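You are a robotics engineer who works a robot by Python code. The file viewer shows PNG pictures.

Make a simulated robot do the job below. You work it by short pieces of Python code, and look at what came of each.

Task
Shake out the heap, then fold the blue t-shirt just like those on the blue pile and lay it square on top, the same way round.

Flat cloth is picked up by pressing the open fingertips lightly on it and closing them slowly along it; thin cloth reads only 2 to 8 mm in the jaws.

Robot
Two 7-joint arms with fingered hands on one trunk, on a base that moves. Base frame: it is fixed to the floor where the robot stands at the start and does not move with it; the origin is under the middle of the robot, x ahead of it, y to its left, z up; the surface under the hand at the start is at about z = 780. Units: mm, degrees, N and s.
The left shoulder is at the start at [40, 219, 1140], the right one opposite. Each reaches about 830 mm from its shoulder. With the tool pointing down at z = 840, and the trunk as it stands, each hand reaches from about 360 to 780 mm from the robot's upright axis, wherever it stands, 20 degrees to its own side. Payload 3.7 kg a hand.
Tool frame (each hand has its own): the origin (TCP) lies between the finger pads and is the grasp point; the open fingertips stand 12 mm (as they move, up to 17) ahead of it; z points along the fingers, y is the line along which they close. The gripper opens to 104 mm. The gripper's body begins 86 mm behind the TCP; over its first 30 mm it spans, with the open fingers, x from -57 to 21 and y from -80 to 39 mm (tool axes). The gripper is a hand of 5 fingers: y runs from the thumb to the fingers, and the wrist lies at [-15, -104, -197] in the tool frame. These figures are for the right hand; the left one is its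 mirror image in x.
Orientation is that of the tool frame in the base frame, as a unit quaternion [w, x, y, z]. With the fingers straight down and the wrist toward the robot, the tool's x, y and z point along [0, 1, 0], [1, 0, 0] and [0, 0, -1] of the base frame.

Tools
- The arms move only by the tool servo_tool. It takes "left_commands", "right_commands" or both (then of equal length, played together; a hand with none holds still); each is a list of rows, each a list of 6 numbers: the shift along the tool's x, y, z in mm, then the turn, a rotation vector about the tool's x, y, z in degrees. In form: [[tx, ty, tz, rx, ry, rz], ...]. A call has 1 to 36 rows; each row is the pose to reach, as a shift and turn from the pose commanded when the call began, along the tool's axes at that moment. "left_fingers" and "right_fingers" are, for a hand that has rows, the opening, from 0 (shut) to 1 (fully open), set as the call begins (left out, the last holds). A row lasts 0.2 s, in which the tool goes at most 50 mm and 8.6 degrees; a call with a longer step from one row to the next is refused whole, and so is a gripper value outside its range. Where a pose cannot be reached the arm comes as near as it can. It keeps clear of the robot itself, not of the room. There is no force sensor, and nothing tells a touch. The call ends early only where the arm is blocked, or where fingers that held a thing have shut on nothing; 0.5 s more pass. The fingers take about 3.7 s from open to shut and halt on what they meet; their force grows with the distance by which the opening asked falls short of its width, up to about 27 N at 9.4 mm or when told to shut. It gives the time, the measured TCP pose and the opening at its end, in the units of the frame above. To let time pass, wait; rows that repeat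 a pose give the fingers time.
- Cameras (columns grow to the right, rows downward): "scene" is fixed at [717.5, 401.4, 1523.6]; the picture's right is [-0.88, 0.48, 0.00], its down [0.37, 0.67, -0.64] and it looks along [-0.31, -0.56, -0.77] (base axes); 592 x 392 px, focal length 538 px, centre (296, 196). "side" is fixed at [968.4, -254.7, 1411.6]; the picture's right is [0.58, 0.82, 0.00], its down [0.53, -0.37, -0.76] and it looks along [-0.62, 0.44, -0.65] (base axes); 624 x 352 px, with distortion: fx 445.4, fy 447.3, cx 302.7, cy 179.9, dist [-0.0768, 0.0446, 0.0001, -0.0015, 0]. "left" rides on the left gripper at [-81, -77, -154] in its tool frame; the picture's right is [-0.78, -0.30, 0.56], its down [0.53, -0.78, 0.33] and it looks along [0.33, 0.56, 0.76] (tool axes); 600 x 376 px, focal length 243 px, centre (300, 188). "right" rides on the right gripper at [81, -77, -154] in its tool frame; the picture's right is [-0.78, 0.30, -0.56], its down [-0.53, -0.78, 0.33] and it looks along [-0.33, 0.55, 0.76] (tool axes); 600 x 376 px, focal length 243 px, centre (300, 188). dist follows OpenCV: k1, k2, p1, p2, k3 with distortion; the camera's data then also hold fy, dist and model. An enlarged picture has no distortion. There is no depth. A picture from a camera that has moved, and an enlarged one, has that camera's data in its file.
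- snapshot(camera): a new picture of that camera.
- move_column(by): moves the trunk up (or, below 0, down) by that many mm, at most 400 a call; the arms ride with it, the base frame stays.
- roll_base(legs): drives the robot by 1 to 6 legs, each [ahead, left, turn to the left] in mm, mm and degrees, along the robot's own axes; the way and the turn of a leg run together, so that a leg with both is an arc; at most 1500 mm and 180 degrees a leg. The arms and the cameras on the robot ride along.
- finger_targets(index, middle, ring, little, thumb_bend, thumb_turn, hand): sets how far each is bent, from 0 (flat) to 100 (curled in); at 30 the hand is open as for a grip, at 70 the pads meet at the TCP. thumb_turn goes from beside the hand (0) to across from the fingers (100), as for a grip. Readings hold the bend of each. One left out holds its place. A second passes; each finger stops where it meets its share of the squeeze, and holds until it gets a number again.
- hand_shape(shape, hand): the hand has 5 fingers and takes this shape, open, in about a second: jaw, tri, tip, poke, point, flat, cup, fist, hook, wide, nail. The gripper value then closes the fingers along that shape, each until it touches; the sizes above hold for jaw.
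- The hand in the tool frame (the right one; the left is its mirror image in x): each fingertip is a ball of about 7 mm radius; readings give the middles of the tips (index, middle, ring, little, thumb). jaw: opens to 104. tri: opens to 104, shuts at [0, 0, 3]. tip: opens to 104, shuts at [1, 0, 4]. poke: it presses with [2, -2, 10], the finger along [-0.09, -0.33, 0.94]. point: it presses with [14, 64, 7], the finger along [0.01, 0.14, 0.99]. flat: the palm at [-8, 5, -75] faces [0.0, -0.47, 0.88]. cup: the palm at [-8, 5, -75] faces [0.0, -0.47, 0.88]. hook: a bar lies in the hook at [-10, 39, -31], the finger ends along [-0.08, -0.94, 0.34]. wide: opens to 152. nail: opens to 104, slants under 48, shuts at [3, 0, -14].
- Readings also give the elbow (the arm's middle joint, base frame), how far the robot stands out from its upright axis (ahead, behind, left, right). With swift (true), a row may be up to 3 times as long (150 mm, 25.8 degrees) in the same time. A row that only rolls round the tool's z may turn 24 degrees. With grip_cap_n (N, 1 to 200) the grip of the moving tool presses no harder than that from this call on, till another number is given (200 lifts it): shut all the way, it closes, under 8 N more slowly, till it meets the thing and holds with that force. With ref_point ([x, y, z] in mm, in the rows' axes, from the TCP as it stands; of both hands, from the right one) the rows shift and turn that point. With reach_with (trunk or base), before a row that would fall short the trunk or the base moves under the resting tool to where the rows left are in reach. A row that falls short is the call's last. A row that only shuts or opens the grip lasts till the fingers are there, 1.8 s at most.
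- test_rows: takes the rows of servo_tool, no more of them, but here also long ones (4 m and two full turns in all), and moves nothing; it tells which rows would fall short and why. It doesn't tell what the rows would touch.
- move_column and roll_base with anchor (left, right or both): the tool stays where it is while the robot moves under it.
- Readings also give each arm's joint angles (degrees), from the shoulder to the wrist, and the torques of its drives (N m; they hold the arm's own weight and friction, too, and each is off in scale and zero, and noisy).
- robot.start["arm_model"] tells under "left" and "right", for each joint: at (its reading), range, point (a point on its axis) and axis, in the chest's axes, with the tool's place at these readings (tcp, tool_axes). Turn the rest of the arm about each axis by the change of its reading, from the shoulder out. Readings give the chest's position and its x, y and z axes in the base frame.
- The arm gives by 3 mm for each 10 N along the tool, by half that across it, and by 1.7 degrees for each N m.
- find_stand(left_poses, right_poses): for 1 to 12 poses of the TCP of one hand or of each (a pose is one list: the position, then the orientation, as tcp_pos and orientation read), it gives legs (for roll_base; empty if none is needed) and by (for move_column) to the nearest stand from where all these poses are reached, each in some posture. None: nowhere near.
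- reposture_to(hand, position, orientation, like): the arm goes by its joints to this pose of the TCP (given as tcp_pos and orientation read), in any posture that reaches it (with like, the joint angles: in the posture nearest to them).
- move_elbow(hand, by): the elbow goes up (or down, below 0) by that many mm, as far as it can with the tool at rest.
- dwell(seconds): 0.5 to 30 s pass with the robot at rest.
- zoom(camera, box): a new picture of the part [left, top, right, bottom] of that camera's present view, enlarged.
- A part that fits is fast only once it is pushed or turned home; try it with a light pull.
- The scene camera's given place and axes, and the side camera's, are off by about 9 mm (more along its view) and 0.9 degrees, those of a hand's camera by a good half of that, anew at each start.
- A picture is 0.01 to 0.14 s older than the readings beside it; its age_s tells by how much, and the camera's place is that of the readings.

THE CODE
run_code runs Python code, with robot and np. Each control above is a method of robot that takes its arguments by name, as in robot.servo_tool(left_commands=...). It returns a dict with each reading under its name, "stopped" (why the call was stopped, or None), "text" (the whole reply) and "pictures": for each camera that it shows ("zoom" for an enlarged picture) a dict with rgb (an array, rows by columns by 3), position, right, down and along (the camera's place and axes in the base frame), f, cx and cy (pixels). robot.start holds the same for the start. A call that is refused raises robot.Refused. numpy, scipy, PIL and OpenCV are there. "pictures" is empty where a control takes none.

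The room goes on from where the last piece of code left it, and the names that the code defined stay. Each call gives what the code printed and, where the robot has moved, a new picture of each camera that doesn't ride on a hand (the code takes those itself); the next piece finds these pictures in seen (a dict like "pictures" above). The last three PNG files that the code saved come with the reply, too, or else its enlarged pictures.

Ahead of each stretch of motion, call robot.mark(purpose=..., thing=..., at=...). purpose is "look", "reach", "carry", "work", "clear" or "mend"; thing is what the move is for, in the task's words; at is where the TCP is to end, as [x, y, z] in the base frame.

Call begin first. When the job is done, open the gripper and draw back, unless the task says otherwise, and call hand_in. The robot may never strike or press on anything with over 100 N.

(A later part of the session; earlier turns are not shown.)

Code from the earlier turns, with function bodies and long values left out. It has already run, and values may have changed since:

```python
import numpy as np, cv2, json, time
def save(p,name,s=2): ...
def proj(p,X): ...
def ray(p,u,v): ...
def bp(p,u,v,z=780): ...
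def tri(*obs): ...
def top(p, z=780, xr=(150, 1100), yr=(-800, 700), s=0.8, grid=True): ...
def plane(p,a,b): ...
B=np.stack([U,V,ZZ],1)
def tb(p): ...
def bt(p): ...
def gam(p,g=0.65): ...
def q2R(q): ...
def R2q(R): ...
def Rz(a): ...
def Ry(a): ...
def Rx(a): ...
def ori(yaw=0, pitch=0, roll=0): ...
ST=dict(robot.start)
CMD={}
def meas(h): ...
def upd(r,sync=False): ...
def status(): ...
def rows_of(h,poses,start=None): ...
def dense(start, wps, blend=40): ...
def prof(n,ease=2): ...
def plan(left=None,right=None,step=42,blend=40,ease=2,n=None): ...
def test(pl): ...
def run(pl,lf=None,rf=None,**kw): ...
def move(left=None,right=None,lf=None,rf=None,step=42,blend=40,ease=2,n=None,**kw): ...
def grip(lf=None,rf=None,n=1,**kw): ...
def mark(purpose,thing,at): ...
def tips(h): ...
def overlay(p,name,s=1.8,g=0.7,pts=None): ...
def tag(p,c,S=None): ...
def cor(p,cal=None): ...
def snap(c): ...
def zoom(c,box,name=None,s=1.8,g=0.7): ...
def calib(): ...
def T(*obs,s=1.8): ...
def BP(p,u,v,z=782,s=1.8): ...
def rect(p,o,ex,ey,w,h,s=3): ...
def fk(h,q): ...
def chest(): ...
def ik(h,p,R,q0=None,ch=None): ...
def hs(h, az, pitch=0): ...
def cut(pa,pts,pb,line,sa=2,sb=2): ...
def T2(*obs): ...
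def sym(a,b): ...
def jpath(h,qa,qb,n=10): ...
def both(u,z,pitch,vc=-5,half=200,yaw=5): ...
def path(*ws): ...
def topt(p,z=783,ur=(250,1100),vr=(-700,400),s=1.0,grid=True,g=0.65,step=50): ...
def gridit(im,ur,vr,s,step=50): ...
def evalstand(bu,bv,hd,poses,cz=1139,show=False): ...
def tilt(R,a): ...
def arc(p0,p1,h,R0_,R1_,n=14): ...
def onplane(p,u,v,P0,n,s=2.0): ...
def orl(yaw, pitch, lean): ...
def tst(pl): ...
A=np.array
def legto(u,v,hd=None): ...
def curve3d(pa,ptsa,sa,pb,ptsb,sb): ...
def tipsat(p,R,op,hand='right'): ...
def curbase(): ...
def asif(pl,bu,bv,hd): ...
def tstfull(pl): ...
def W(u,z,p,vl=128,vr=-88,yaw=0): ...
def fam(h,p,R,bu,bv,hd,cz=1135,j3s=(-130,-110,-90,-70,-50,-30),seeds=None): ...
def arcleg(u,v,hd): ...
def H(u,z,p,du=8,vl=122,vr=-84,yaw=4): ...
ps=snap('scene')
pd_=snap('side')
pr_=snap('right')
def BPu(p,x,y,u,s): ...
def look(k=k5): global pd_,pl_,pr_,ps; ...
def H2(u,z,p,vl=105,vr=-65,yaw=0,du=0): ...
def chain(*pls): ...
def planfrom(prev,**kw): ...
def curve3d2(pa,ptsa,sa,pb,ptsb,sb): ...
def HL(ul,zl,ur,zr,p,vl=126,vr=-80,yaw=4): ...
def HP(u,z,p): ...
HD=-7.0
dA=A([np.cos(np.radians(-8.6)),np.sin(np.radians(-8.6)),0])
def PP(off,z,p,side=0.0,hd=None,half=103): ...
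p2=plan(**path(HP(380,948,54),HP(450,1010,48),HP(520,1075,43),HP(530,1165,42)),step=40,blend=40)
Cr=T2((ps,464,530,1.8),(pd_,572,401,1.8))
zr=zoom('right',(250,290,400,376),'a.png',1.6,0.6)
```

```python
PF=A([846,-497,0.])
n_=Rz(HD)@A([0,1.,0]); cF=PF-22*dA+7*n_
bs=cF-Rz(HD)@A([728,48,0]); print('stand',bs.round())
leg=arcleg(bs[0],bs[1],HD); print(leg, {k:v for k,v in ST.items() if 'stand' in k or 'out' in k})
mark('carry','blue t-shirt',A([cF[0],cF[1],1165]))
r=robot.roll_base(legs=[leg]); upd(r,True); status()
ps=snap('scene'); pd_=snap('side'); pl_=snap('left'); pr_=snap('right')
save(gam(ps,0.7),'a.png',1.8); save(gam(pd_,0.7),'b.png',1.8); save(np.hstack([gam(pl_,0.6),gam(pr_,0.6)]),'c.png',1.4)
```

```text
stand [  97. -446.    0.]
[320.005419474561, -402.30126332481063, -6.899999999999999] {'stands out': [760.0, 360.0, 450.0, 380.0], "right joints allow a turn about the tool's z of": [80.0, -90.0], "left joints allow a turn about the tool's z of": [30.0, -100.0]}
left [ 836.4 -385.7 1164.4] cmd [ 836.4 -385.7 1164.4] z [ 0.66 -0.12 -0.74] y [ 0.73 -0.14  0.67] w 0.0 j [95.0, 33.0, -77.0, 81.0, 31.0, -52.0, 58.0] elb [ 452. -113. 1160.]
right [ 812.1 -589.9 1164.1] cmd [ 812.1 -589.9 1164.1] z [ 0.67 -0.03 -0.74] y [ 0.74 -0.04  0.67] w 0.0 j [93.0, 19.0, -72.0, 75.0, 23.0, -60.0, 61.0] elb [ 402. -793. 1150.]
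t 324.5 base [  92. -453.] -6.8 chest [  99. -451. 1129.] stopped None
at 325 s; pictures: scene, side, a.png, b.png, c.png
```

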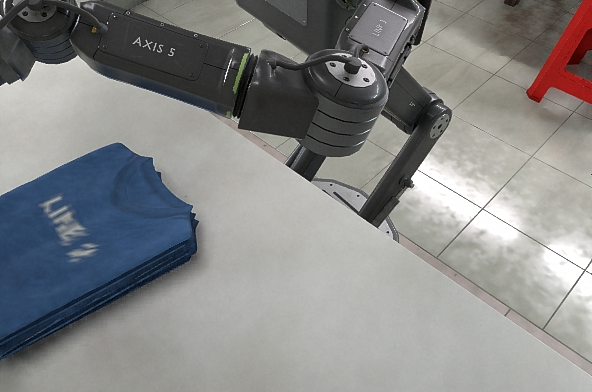

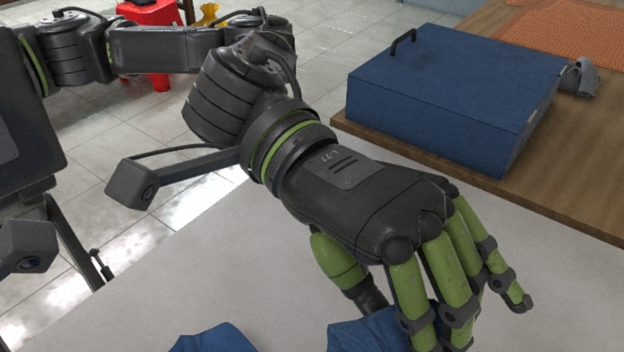

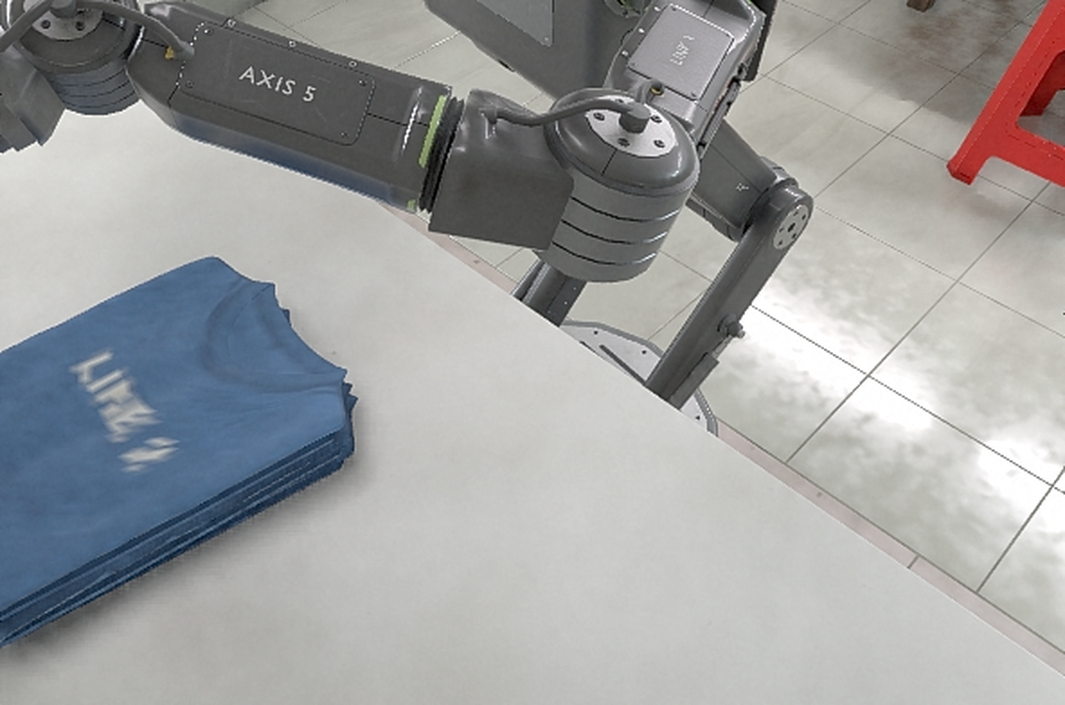

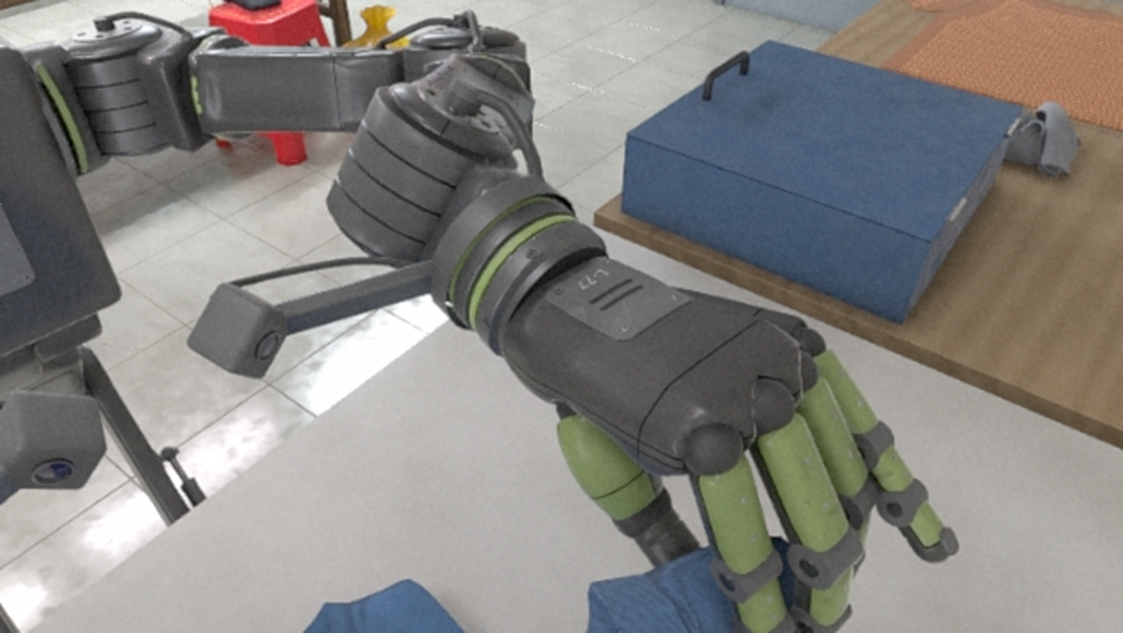

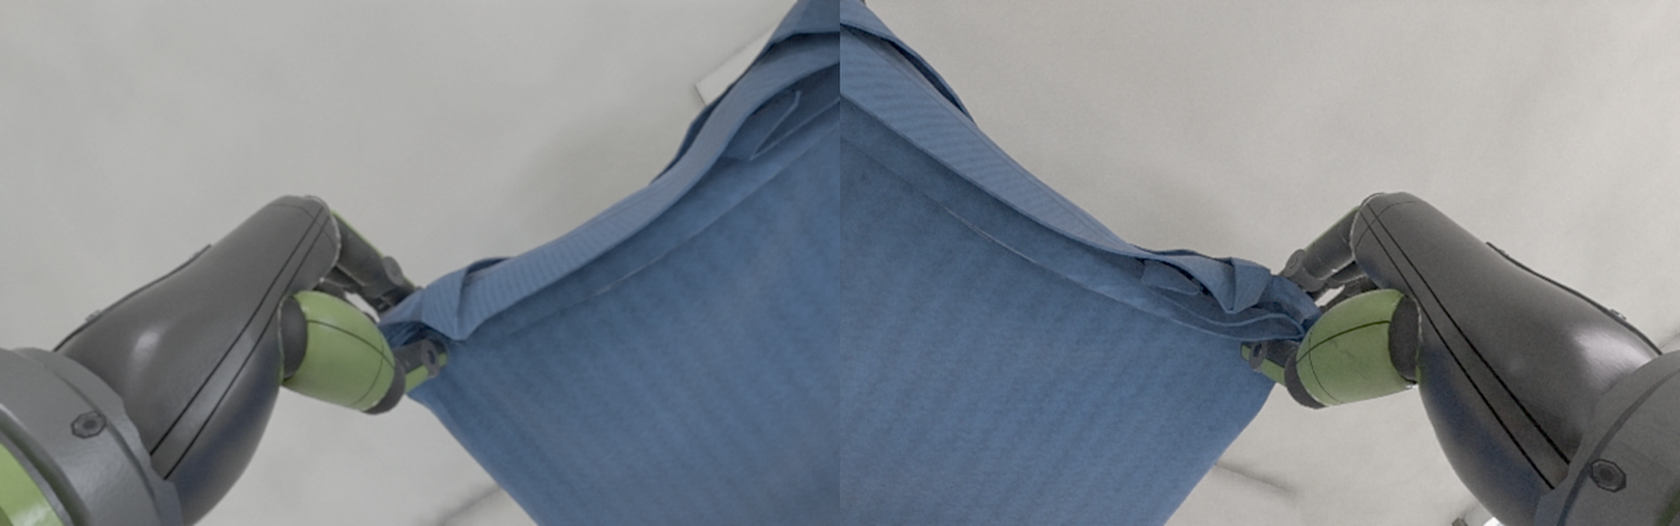

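```python
im=cv2.resize(gam(pd_,0.7),None,fx=2,fy=2,interpolation=cv2.INTER_CUBIC).copy()
for X in list(tips('left'))+[pl_['position'],pr_['position']]:
    q=proj(cor(pd_),A(X)); print(bt(X).round(),(q*2).round()); cv2.circle(im,(int(q[0]*2),int(q[1]*2)),5,(255,0,0),1)
save(im,'a.png',1.0)
im=cv2.resize(gam(ps,0.7),None,fx=2,fy=2,interpolation=cv2.INTER_CUBIC).copy()
q=proj(cor(ps),A(ST['left_elbow'])) if 'left_elbow' in ST else None; print(q)
if q is not None: cv2.circle(im,(int(q[0]*2),int(q[1]*2)),5,(255,0,0),1)
save(im,'b.png',1.0)
```

```text
[ 840. -392. 1163.] [862. 777.]
[ 842. -377. 1161.] [893. 742.]
[ 839. -359. 1164.] [911. 687.]
[ 867. -348. 1200.] [1051.  642.]
[ 827. -386. 1151.] [824. 753.]
[ 667. -435. 1226.] [296. 435.]
[ 660. -500. 1223.] [ 75. 570.]
[332.87804265 101.5684627 ]
at 325 s; pictures: a.png, b.png
```

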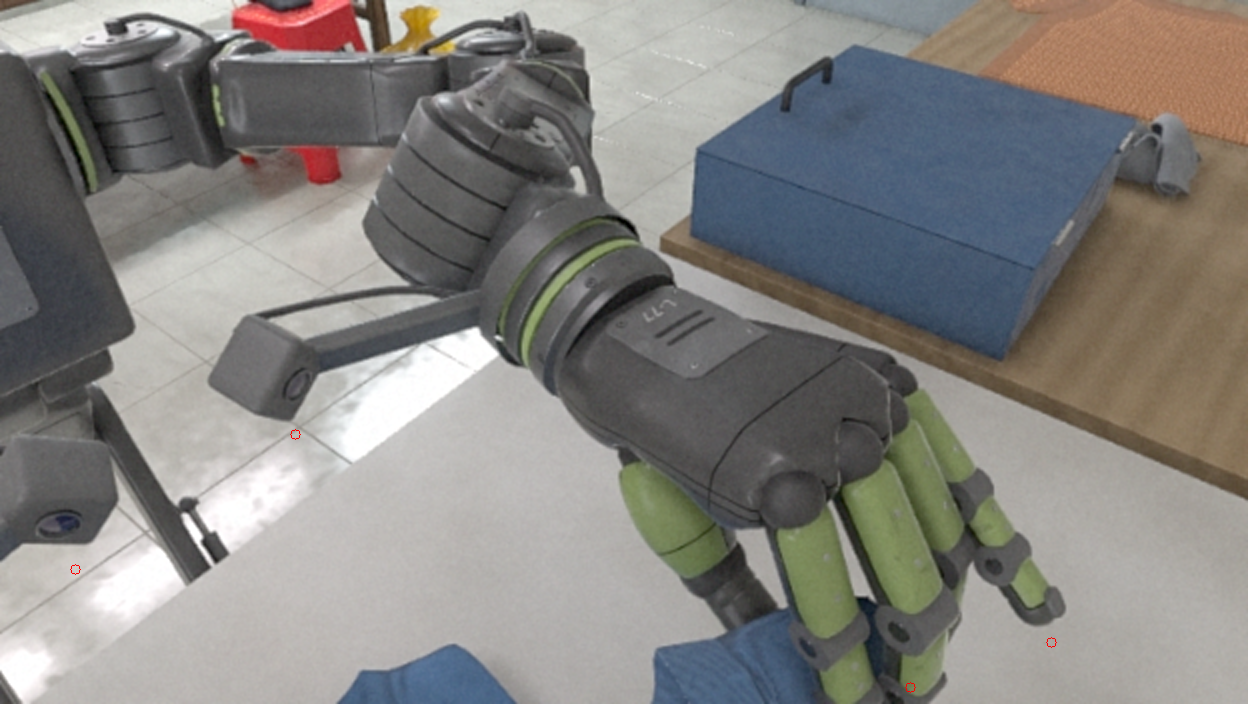

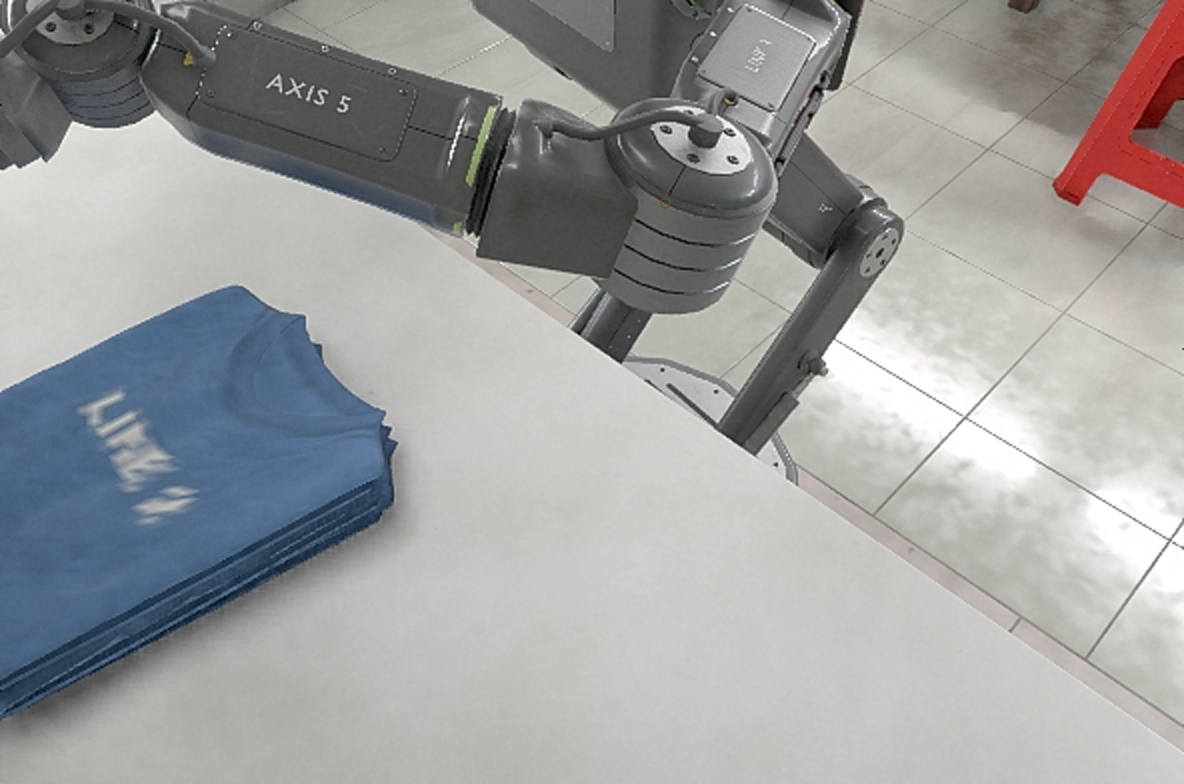

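```python
mark('carry','blue t-shirt',PF-190*dA+A([0,0,985]))
pl=plan(**path(PP(22,1106,42,6),PP(46,1089,42,6),PP(82,1070,44,6),PP(126,1041,46,5),PP(190,985,50,4)),step=22,blend=15)
print(len(pl['left']),tst(pl))
def look2(k=dict(z=838,ur=(440,900),vr=(-680,-260),s=2,step=25)):
    global ps,pd_,pl_,pr_
    ps=snap('scene'); pd_=snap('side'); pl_=snap('left'); pr_=snap('right')
    zs=zoom('scene',(0,100,330,380),'a.png',2.0,0.6)
    save(topt(ps,**k),'b.png',1.0)
    save(np.hstack([gam(pl_,0.55),gam(pr_,0.55)]),'c.png',1.4)
if 'every row' in tst(pl):
    r=run(pl); status(); look2()
```

```text
14 every row is in reach
left [ 670.  -362.7  985.8] cmd [ 671.2 -362.4  985. ] z [ 0.75 -0.14 -0.64] y [ 0.63 -0.12  0.77] w 0.0 j [65.0, 52.0, -81.0, 125.0, -16.0, -68.0, 89.0] elb [ 379.  -24. 1042.]
right [ 645.2 -566.4  985.2] cmd [ 646.1 -566.9  985. ] z [ 0.76 -0.04 -0.65] y [ 0.65 -0.03  0.76] w 0.0 j [66.0, 32.0, -83.0, 119.0, -16.0, -81.0, 85.0] elb [ 346. -853. 1019.]
t 328.9 base [  92. -453.] -6.8 chest [  97. -450. 1128.] stopped None
at 329 s; pictures: scene, side, a.png, b.png, c.png
```

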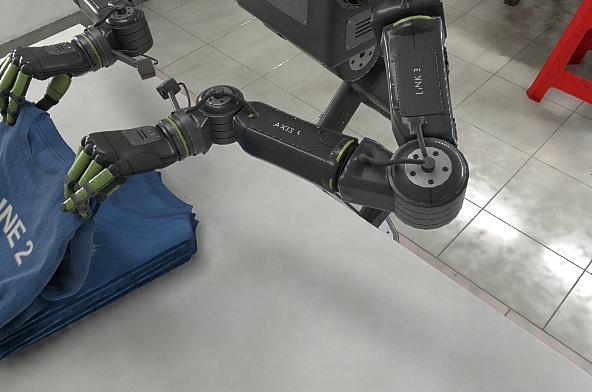

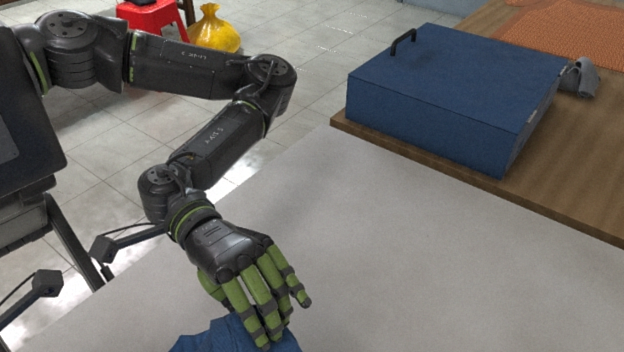

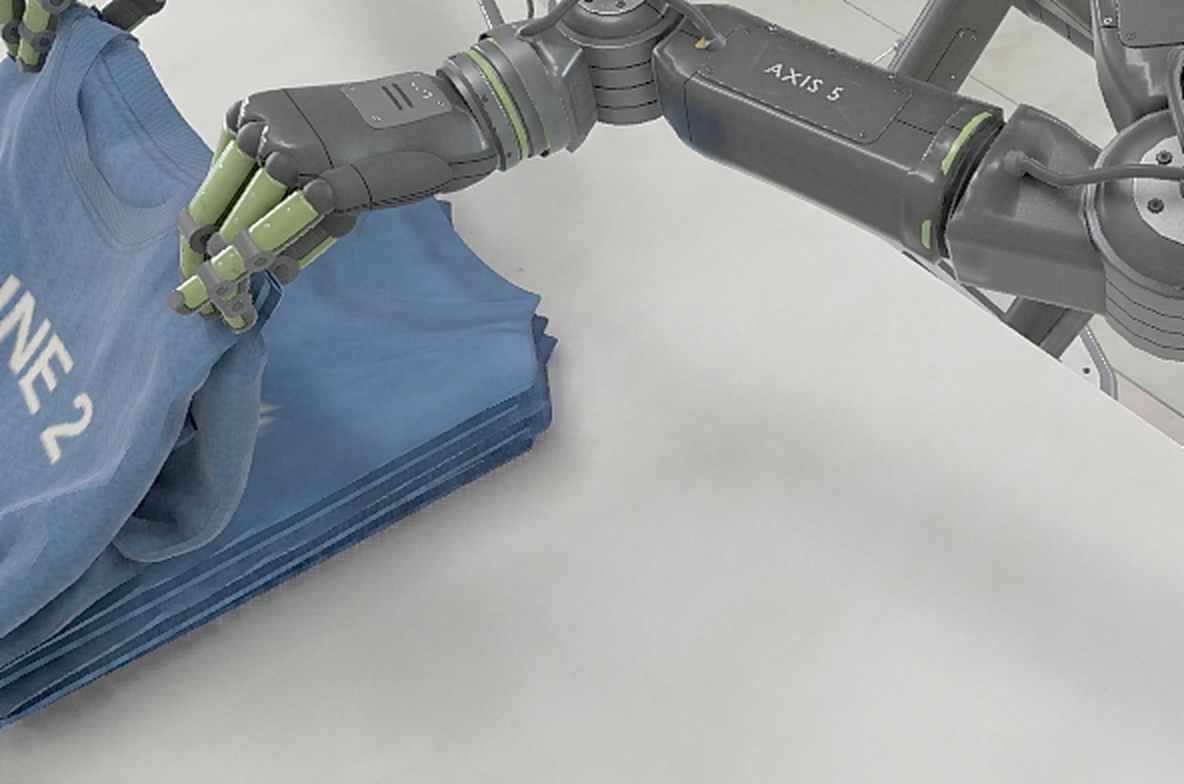

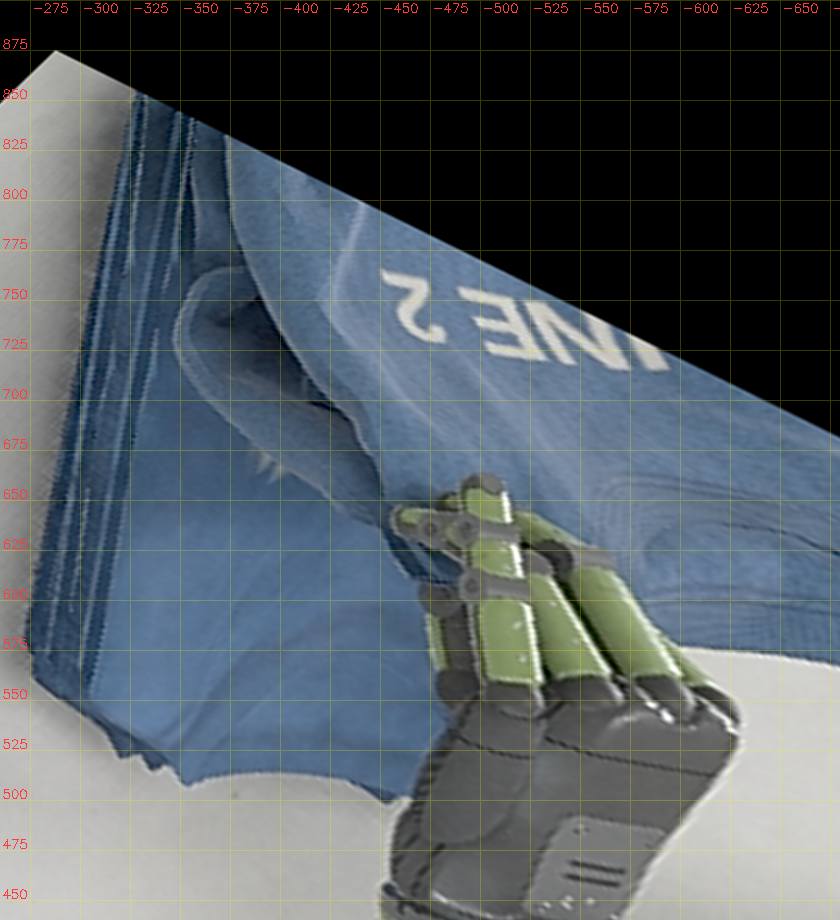

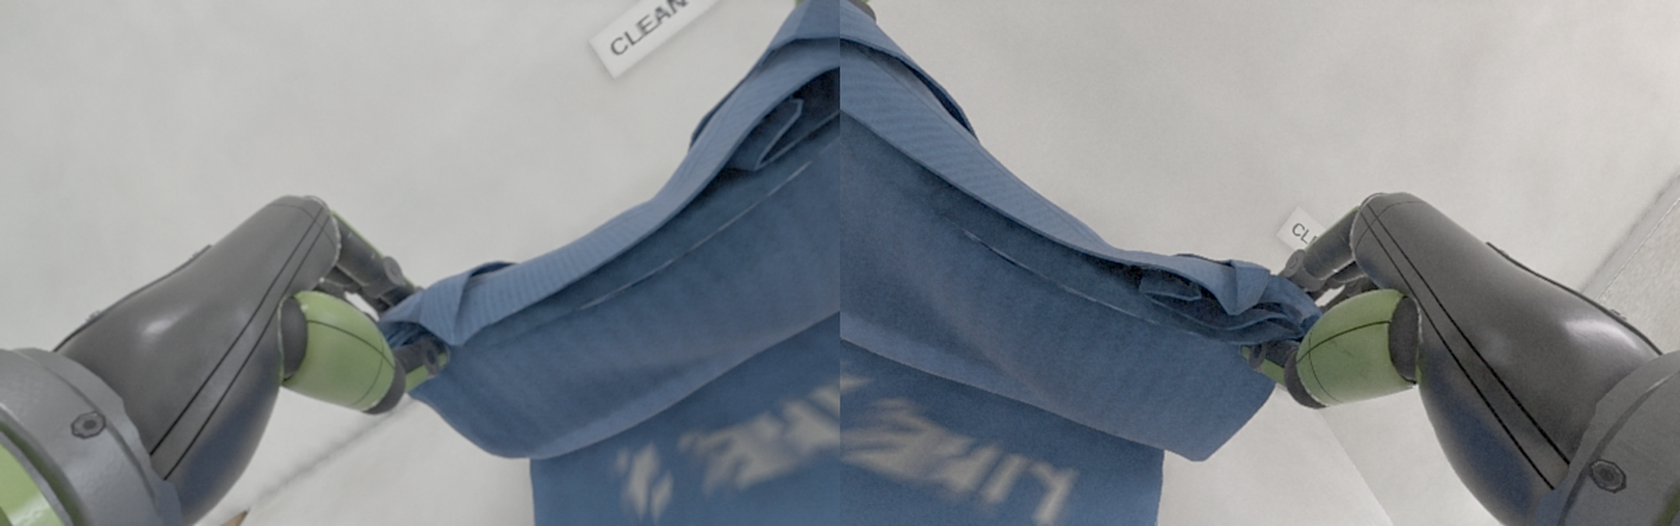

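```python
zs=zoom('scene',(0,220,150,370),'a.png',2.0,0.5)
zl=zoom('left',(280,230,480,376),'b.png',1.8,0.45)
zr=zoom('right',(130,230,330,376),'c.png',1.8,0.45)
print(bt(pl_['position']).round(),bt(pr_['position']).round())
print('pile L edge',[BP(pl_,x,y,826,1.4).round().tolist()[:2] for x,y in((531,462),(535,522))])
print('pile R edge',[BP(pr_,x,y,826,1.4).round().tolist()[:2] for x,y in((323,455),(321,522))])
print('belly L',[BP(pl_,x,y,830,1.4).round().tolist()[:2] for x,y in((531,458),(600,442),(700,385),(838,312))])
print('belly R',[BP(pr_,x,y,830,1.4).round().tolist()[:2] for x,y in((2,340),(150,392),(280,432),(360,460))])
```

```text
[ 494. -411. 1025.] [ 487. -477. 1024.]
pile L edge [[746.0, -347.0], [698.0, -337.0]]
pile R edge [[730.0, -610.0], [671.0, -608.0]]
belly L [[745.0, -349.0], [725.0, -402.0], [726.0, -479.0], [723.0, -569.0]]
belly R [[725.0, -391.0], [726.0, -472.0], [732.0, -568.0], [734.0, -646.0]]
at 329 s; pictures: a.png, b.png, c.png
```

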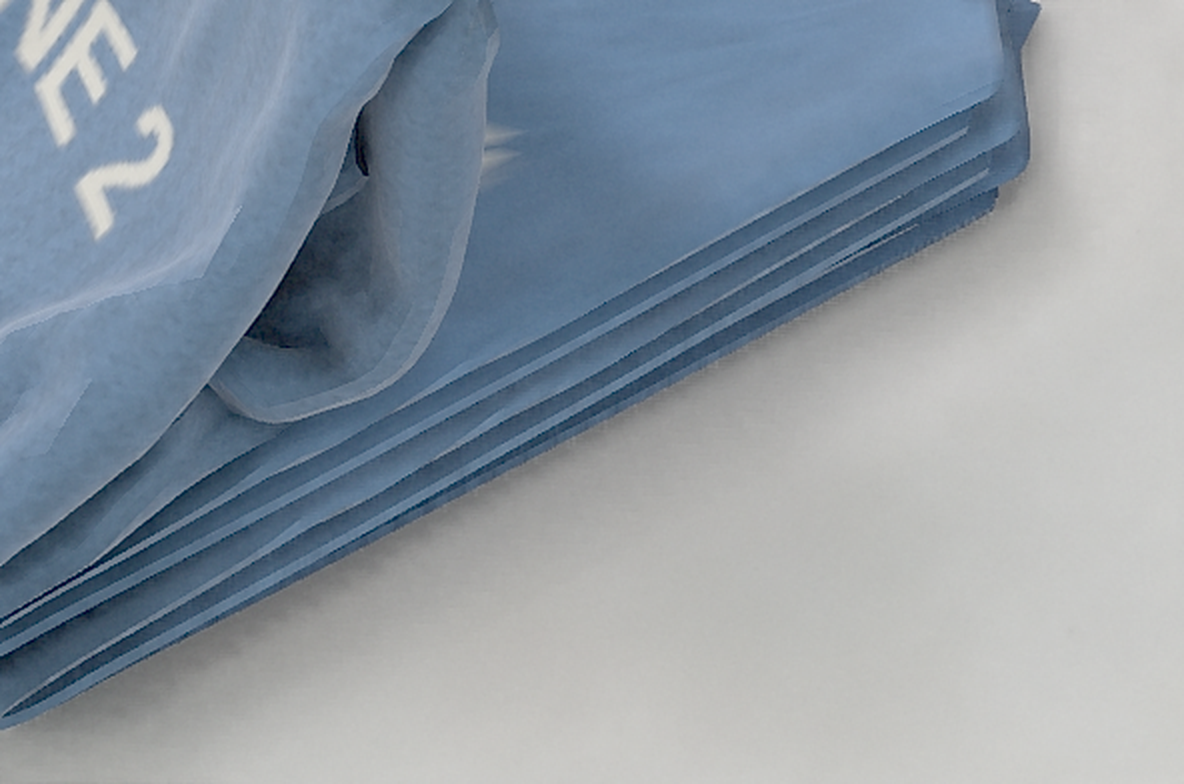

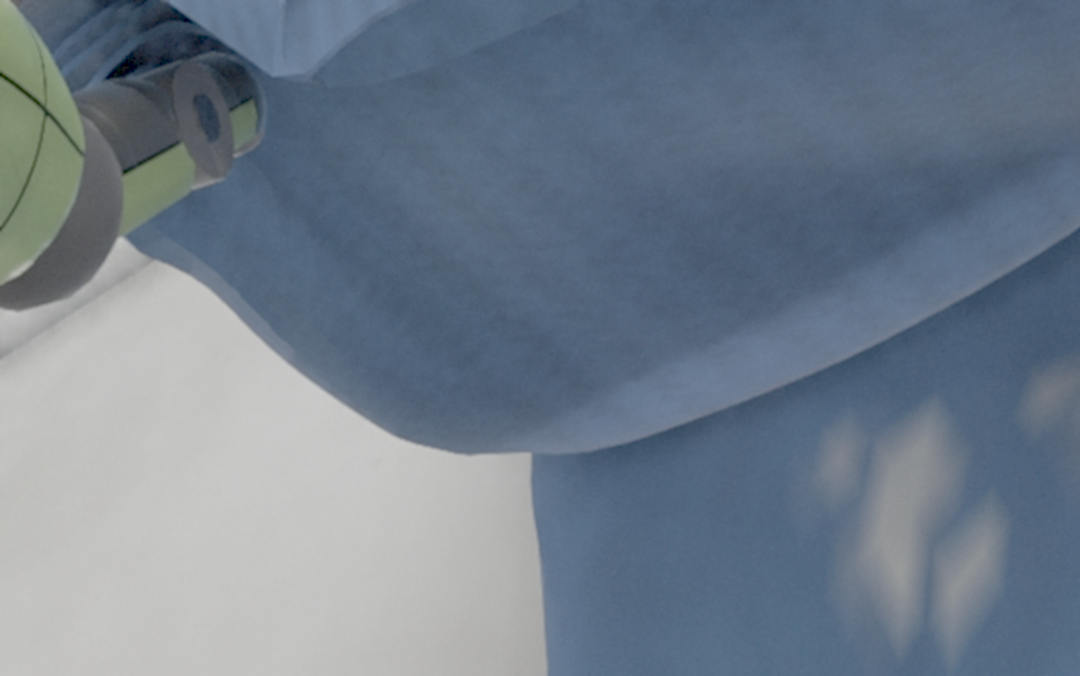

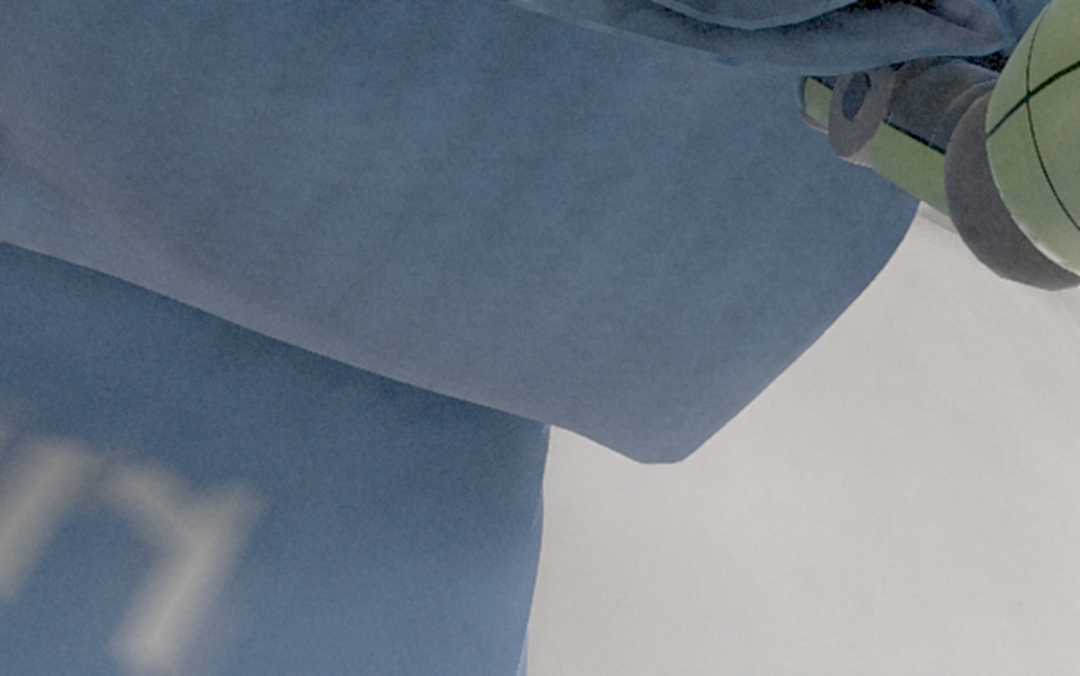

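```python
nA=A([-dA[1],dA[0],0])
def pf(X): d=A(X)-PF; return A([-(d@dA),d@nA,X[2]]).round(1)   # offset from far edge, side, z
Xb=T2((zs,410,372,2.0),(zl,470,455,1.8)); print('belly L',pf(Xb))
for z in(850,860,870,880,890): print(z,'2 corner',pf(BP(zs,100,238,z,2.0)),'E',pf(BP(zs,62,146,z,2.0)),'belly R',pf(BP(zr,665,462,z,1.8)))
for z in(828,836,845): print(z,'low edge',[pf(BP(zs,x,y,z,2.0)).tolist() for x,y in((2,620),(100,555),(190,490),(270,435))],'top edge',[pf(BP(zs,x,y,z+12,2.0)).tolist() for x,y in((2,565),(130,460))])
print('pile edge',[pf(BP(zs,x,y,826,2.0)).tolist() for x,y in((2,625),(300,450),(600,305),(990,95))])
print('pinch',pf(CMD['left'][0]),pf(CMD['right'][0]))
```

```text
[ 727.9 -338.9  848.4] [[-3.4, -1.0], [-1.1, 5.1]]
belly L [140.4 138.6 848.4]
850 2 corner [ 89.1  46.1 850. ] E [ 91.2   7.5 850. ] belly R [ 118.2 -150.5  850. ]
860 2 corner [ 89.9  55.1 860. ] E [ 92.  17. 860.] belly R [ 132.  -143.8  860. ]
870 2 corner [ 90.8  64.1 870. ] E [ 92.8  26.6 870. ] belly R [ 145.9 -137.   870. ]
880 2 corner [ 91.6  73.  880. ] E [ 93.6  36.1 880. ] belly R [ 159.7 -130.3  880. ]
890 2 corner [ 92.5  82.  890. ] E [ 94.4  45.6 890. ] belly R [ 173.5 -123.6  890. ]
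828 low edge [[25.2, 131.0, 828.0], [52.4, 128.1, 828.0], [78.7, 123.7, 828.0], [102.5, 120.5, 828.0]] top edge [[32.4, 124.1, 840.0], [70.2, 113.9, 840.0]]
836 low edge [[26.6, 137.0, 836.0], [53.5, 134.1, 836.0], [79.5, 129.7, 836.0], [103.0, 126.6, 836.0]] top edge [[33.7, 130.3, 848.0], [71.0, 120.1, 848.0]]
845 low edge [[28.2, 143.7, 845.0], [54.7, 140.8, 845.0], [80.4, 136.5, 845.0], [103.6, 133.4, 845.0]] top edge [[35.2, 137.2, 857.0], [72.0, 127.2, 857.0]]
pile edge [[24.4, 131.0, 826.0], [107.3, 128.6, 826.0], [194.1, 135.9, 826.0], [321.6, 139.1, 826.0]]
pinch [193. 107. 985.] [187.2 -99.  985. ]
at 329 s; pictures: none, as the robot has not moved
```

```python
mark('mend','blue t-shirt (lay its fold on the pile\'s far edge again)',PF-192*dA+A([0,0,987]))
p1=plan(**path(PP(125,1050,46,6),PP(50,1105,42,7),PP(-6,1125,40,8)),step=34,blend=30)
p2=planfrom(p1,**path(PP(-6,1087,40,8),PP(40,1079,42,8),PP(92,1058,44,7),PP(142,1027,47,6),PP(194,987,50,5)),step=20,blend=12)
pl=chain(p1,p2)
print(len(pl['left']),tst(pl))
if 'every row' in tst(pl):
    r=run(pl); status(); look2()
    zs=zoom('scene',(0,220,150,370),'b.png',2.0,0.5)
```

```text
26 every row is in reach
left [ 666.2 -361.2  987. ] cmd [ 667.3 -360.8  987. ] z [ 0.75 -0.14 -0.65] y [ 0.64 -0.12  0.76] w 0.0 j [64.0, 52.0, -80.0, 126.0, -15.0, -68.0, 88.0] elb [ 377.  -22. 1041.]
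right [ 641.8 -565.2  986.7] cmd [ 642.2 -565.3  987. ] z [ 0.76 -0.04 -0.65] y [ 0.65 -0.03  0.76] w 0.0 j [66.0, 32.0, -83.0, 120.0, -17.0, -82.0, 84.0] elb [ 346. -853. 1018.]
t 334.7 base [  92. -453.] -6.8 chest [  97. -450. 1129.] stopped None
at 336 s; pictures: scene, side, a.png, c.png, b.png
```

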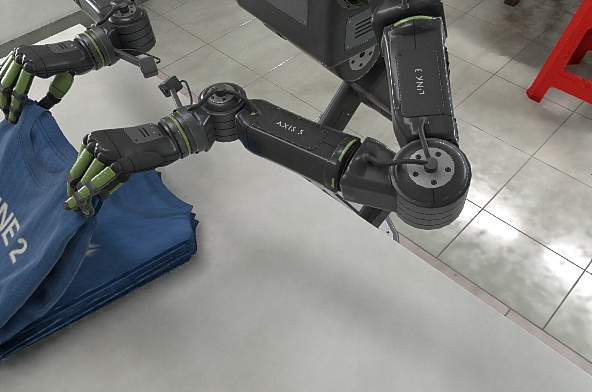

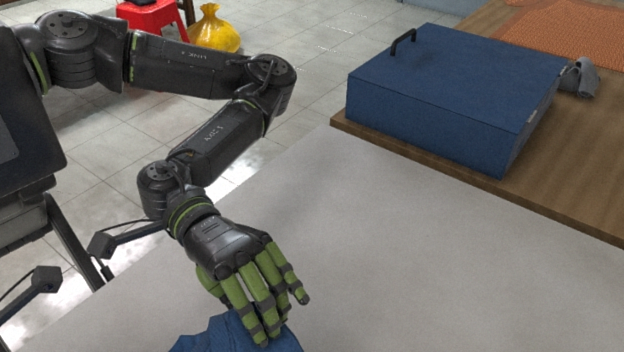

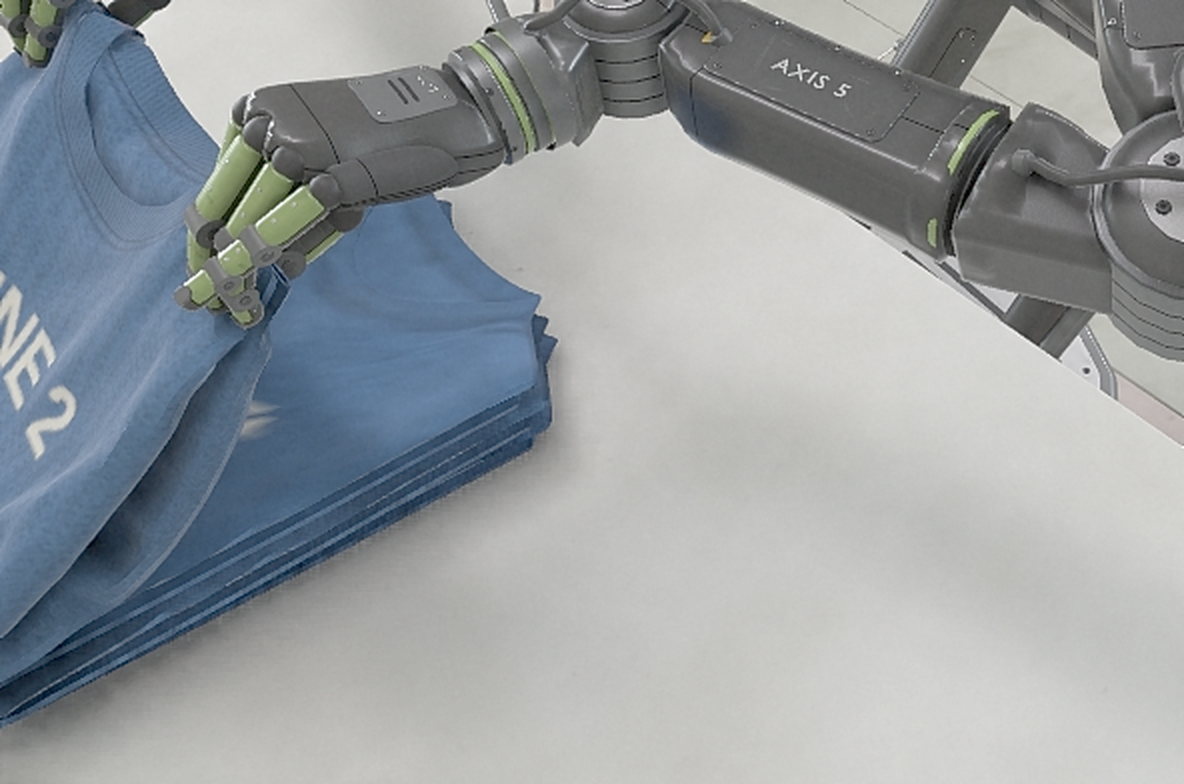

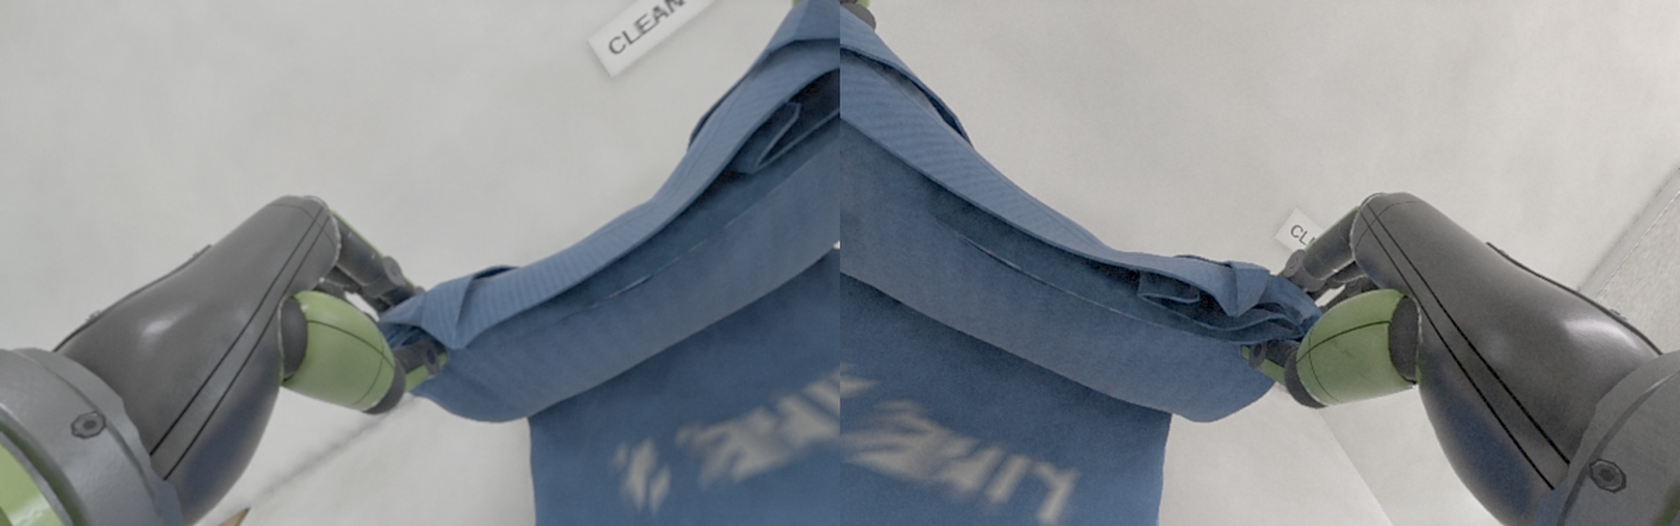

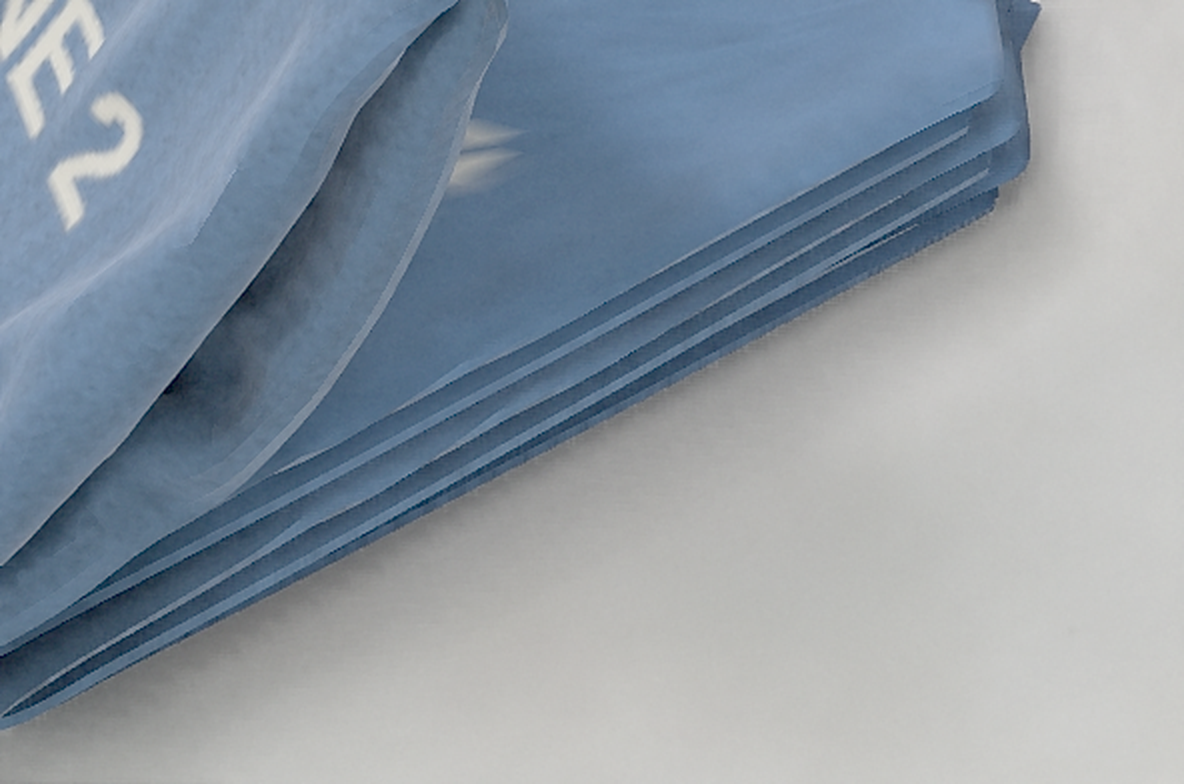

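```python
mark('carry','blue t-shirt',PF-289*dA+A([0,0,848]))
pl=plan(**path(PP(228,950,53,4),PP(261,901,56,3),PP(280,868,58,2),PP(288,849,58,2)),step=22,blend=12)
print(len(pl['left']),tst(pl))
if 'every row' in tst(pl):
    r=run(pl); status(); look2(dict(z=845,ur=(440,900),vr=(-680,-260),s=2,step=25))
    for h in('left','right'): print(h,(tips(h)@B).round(0).tolist())
```

```text
10 every row is in reach
left [ 572.1 -350.7  854.4] cmd [ 574.  -349.7  849. ] z [ 0.84 -0.16 -0.52] y [ 0.51 -0.1   0.85] w 0.0 j [39.0, 52.0, -92.0, 122.0, -60.0, -77.0, 108.0] elb [321. -19. 964.]
right [ 547.9 -554.   851.2] cmd [ 548.9 -554.2  849. ] z [ 0.85 -0.04 -0.53] y [ 0.52 -0.03  0.85] w 0.0 j [46.0, 31.0, -100.0, 116.0, -54.0, -90.0, 100.0] elb [ 291. -842.  931.]
t 338.8 base [  92. -453.] -6.8 chest [  95. -450. 1128.] stopped None
left [[577.0, -358.0, 856.0], [580.0, -342.0, 853.0], [575.0, -324.0, 853.0], [592.0, -311.0, 895.0], [565.0, -350.0, 840.0]]
right [[556.0, -549.0, 855.0], [555.0, -563.0, 852.0], [546.0, -581.0, 853.0], [556.0, -597.0, 892.0], [545.0, -553.0, 839.0]]
at 340 s; pictures: scene, side, a.png, b.png, c.png
```

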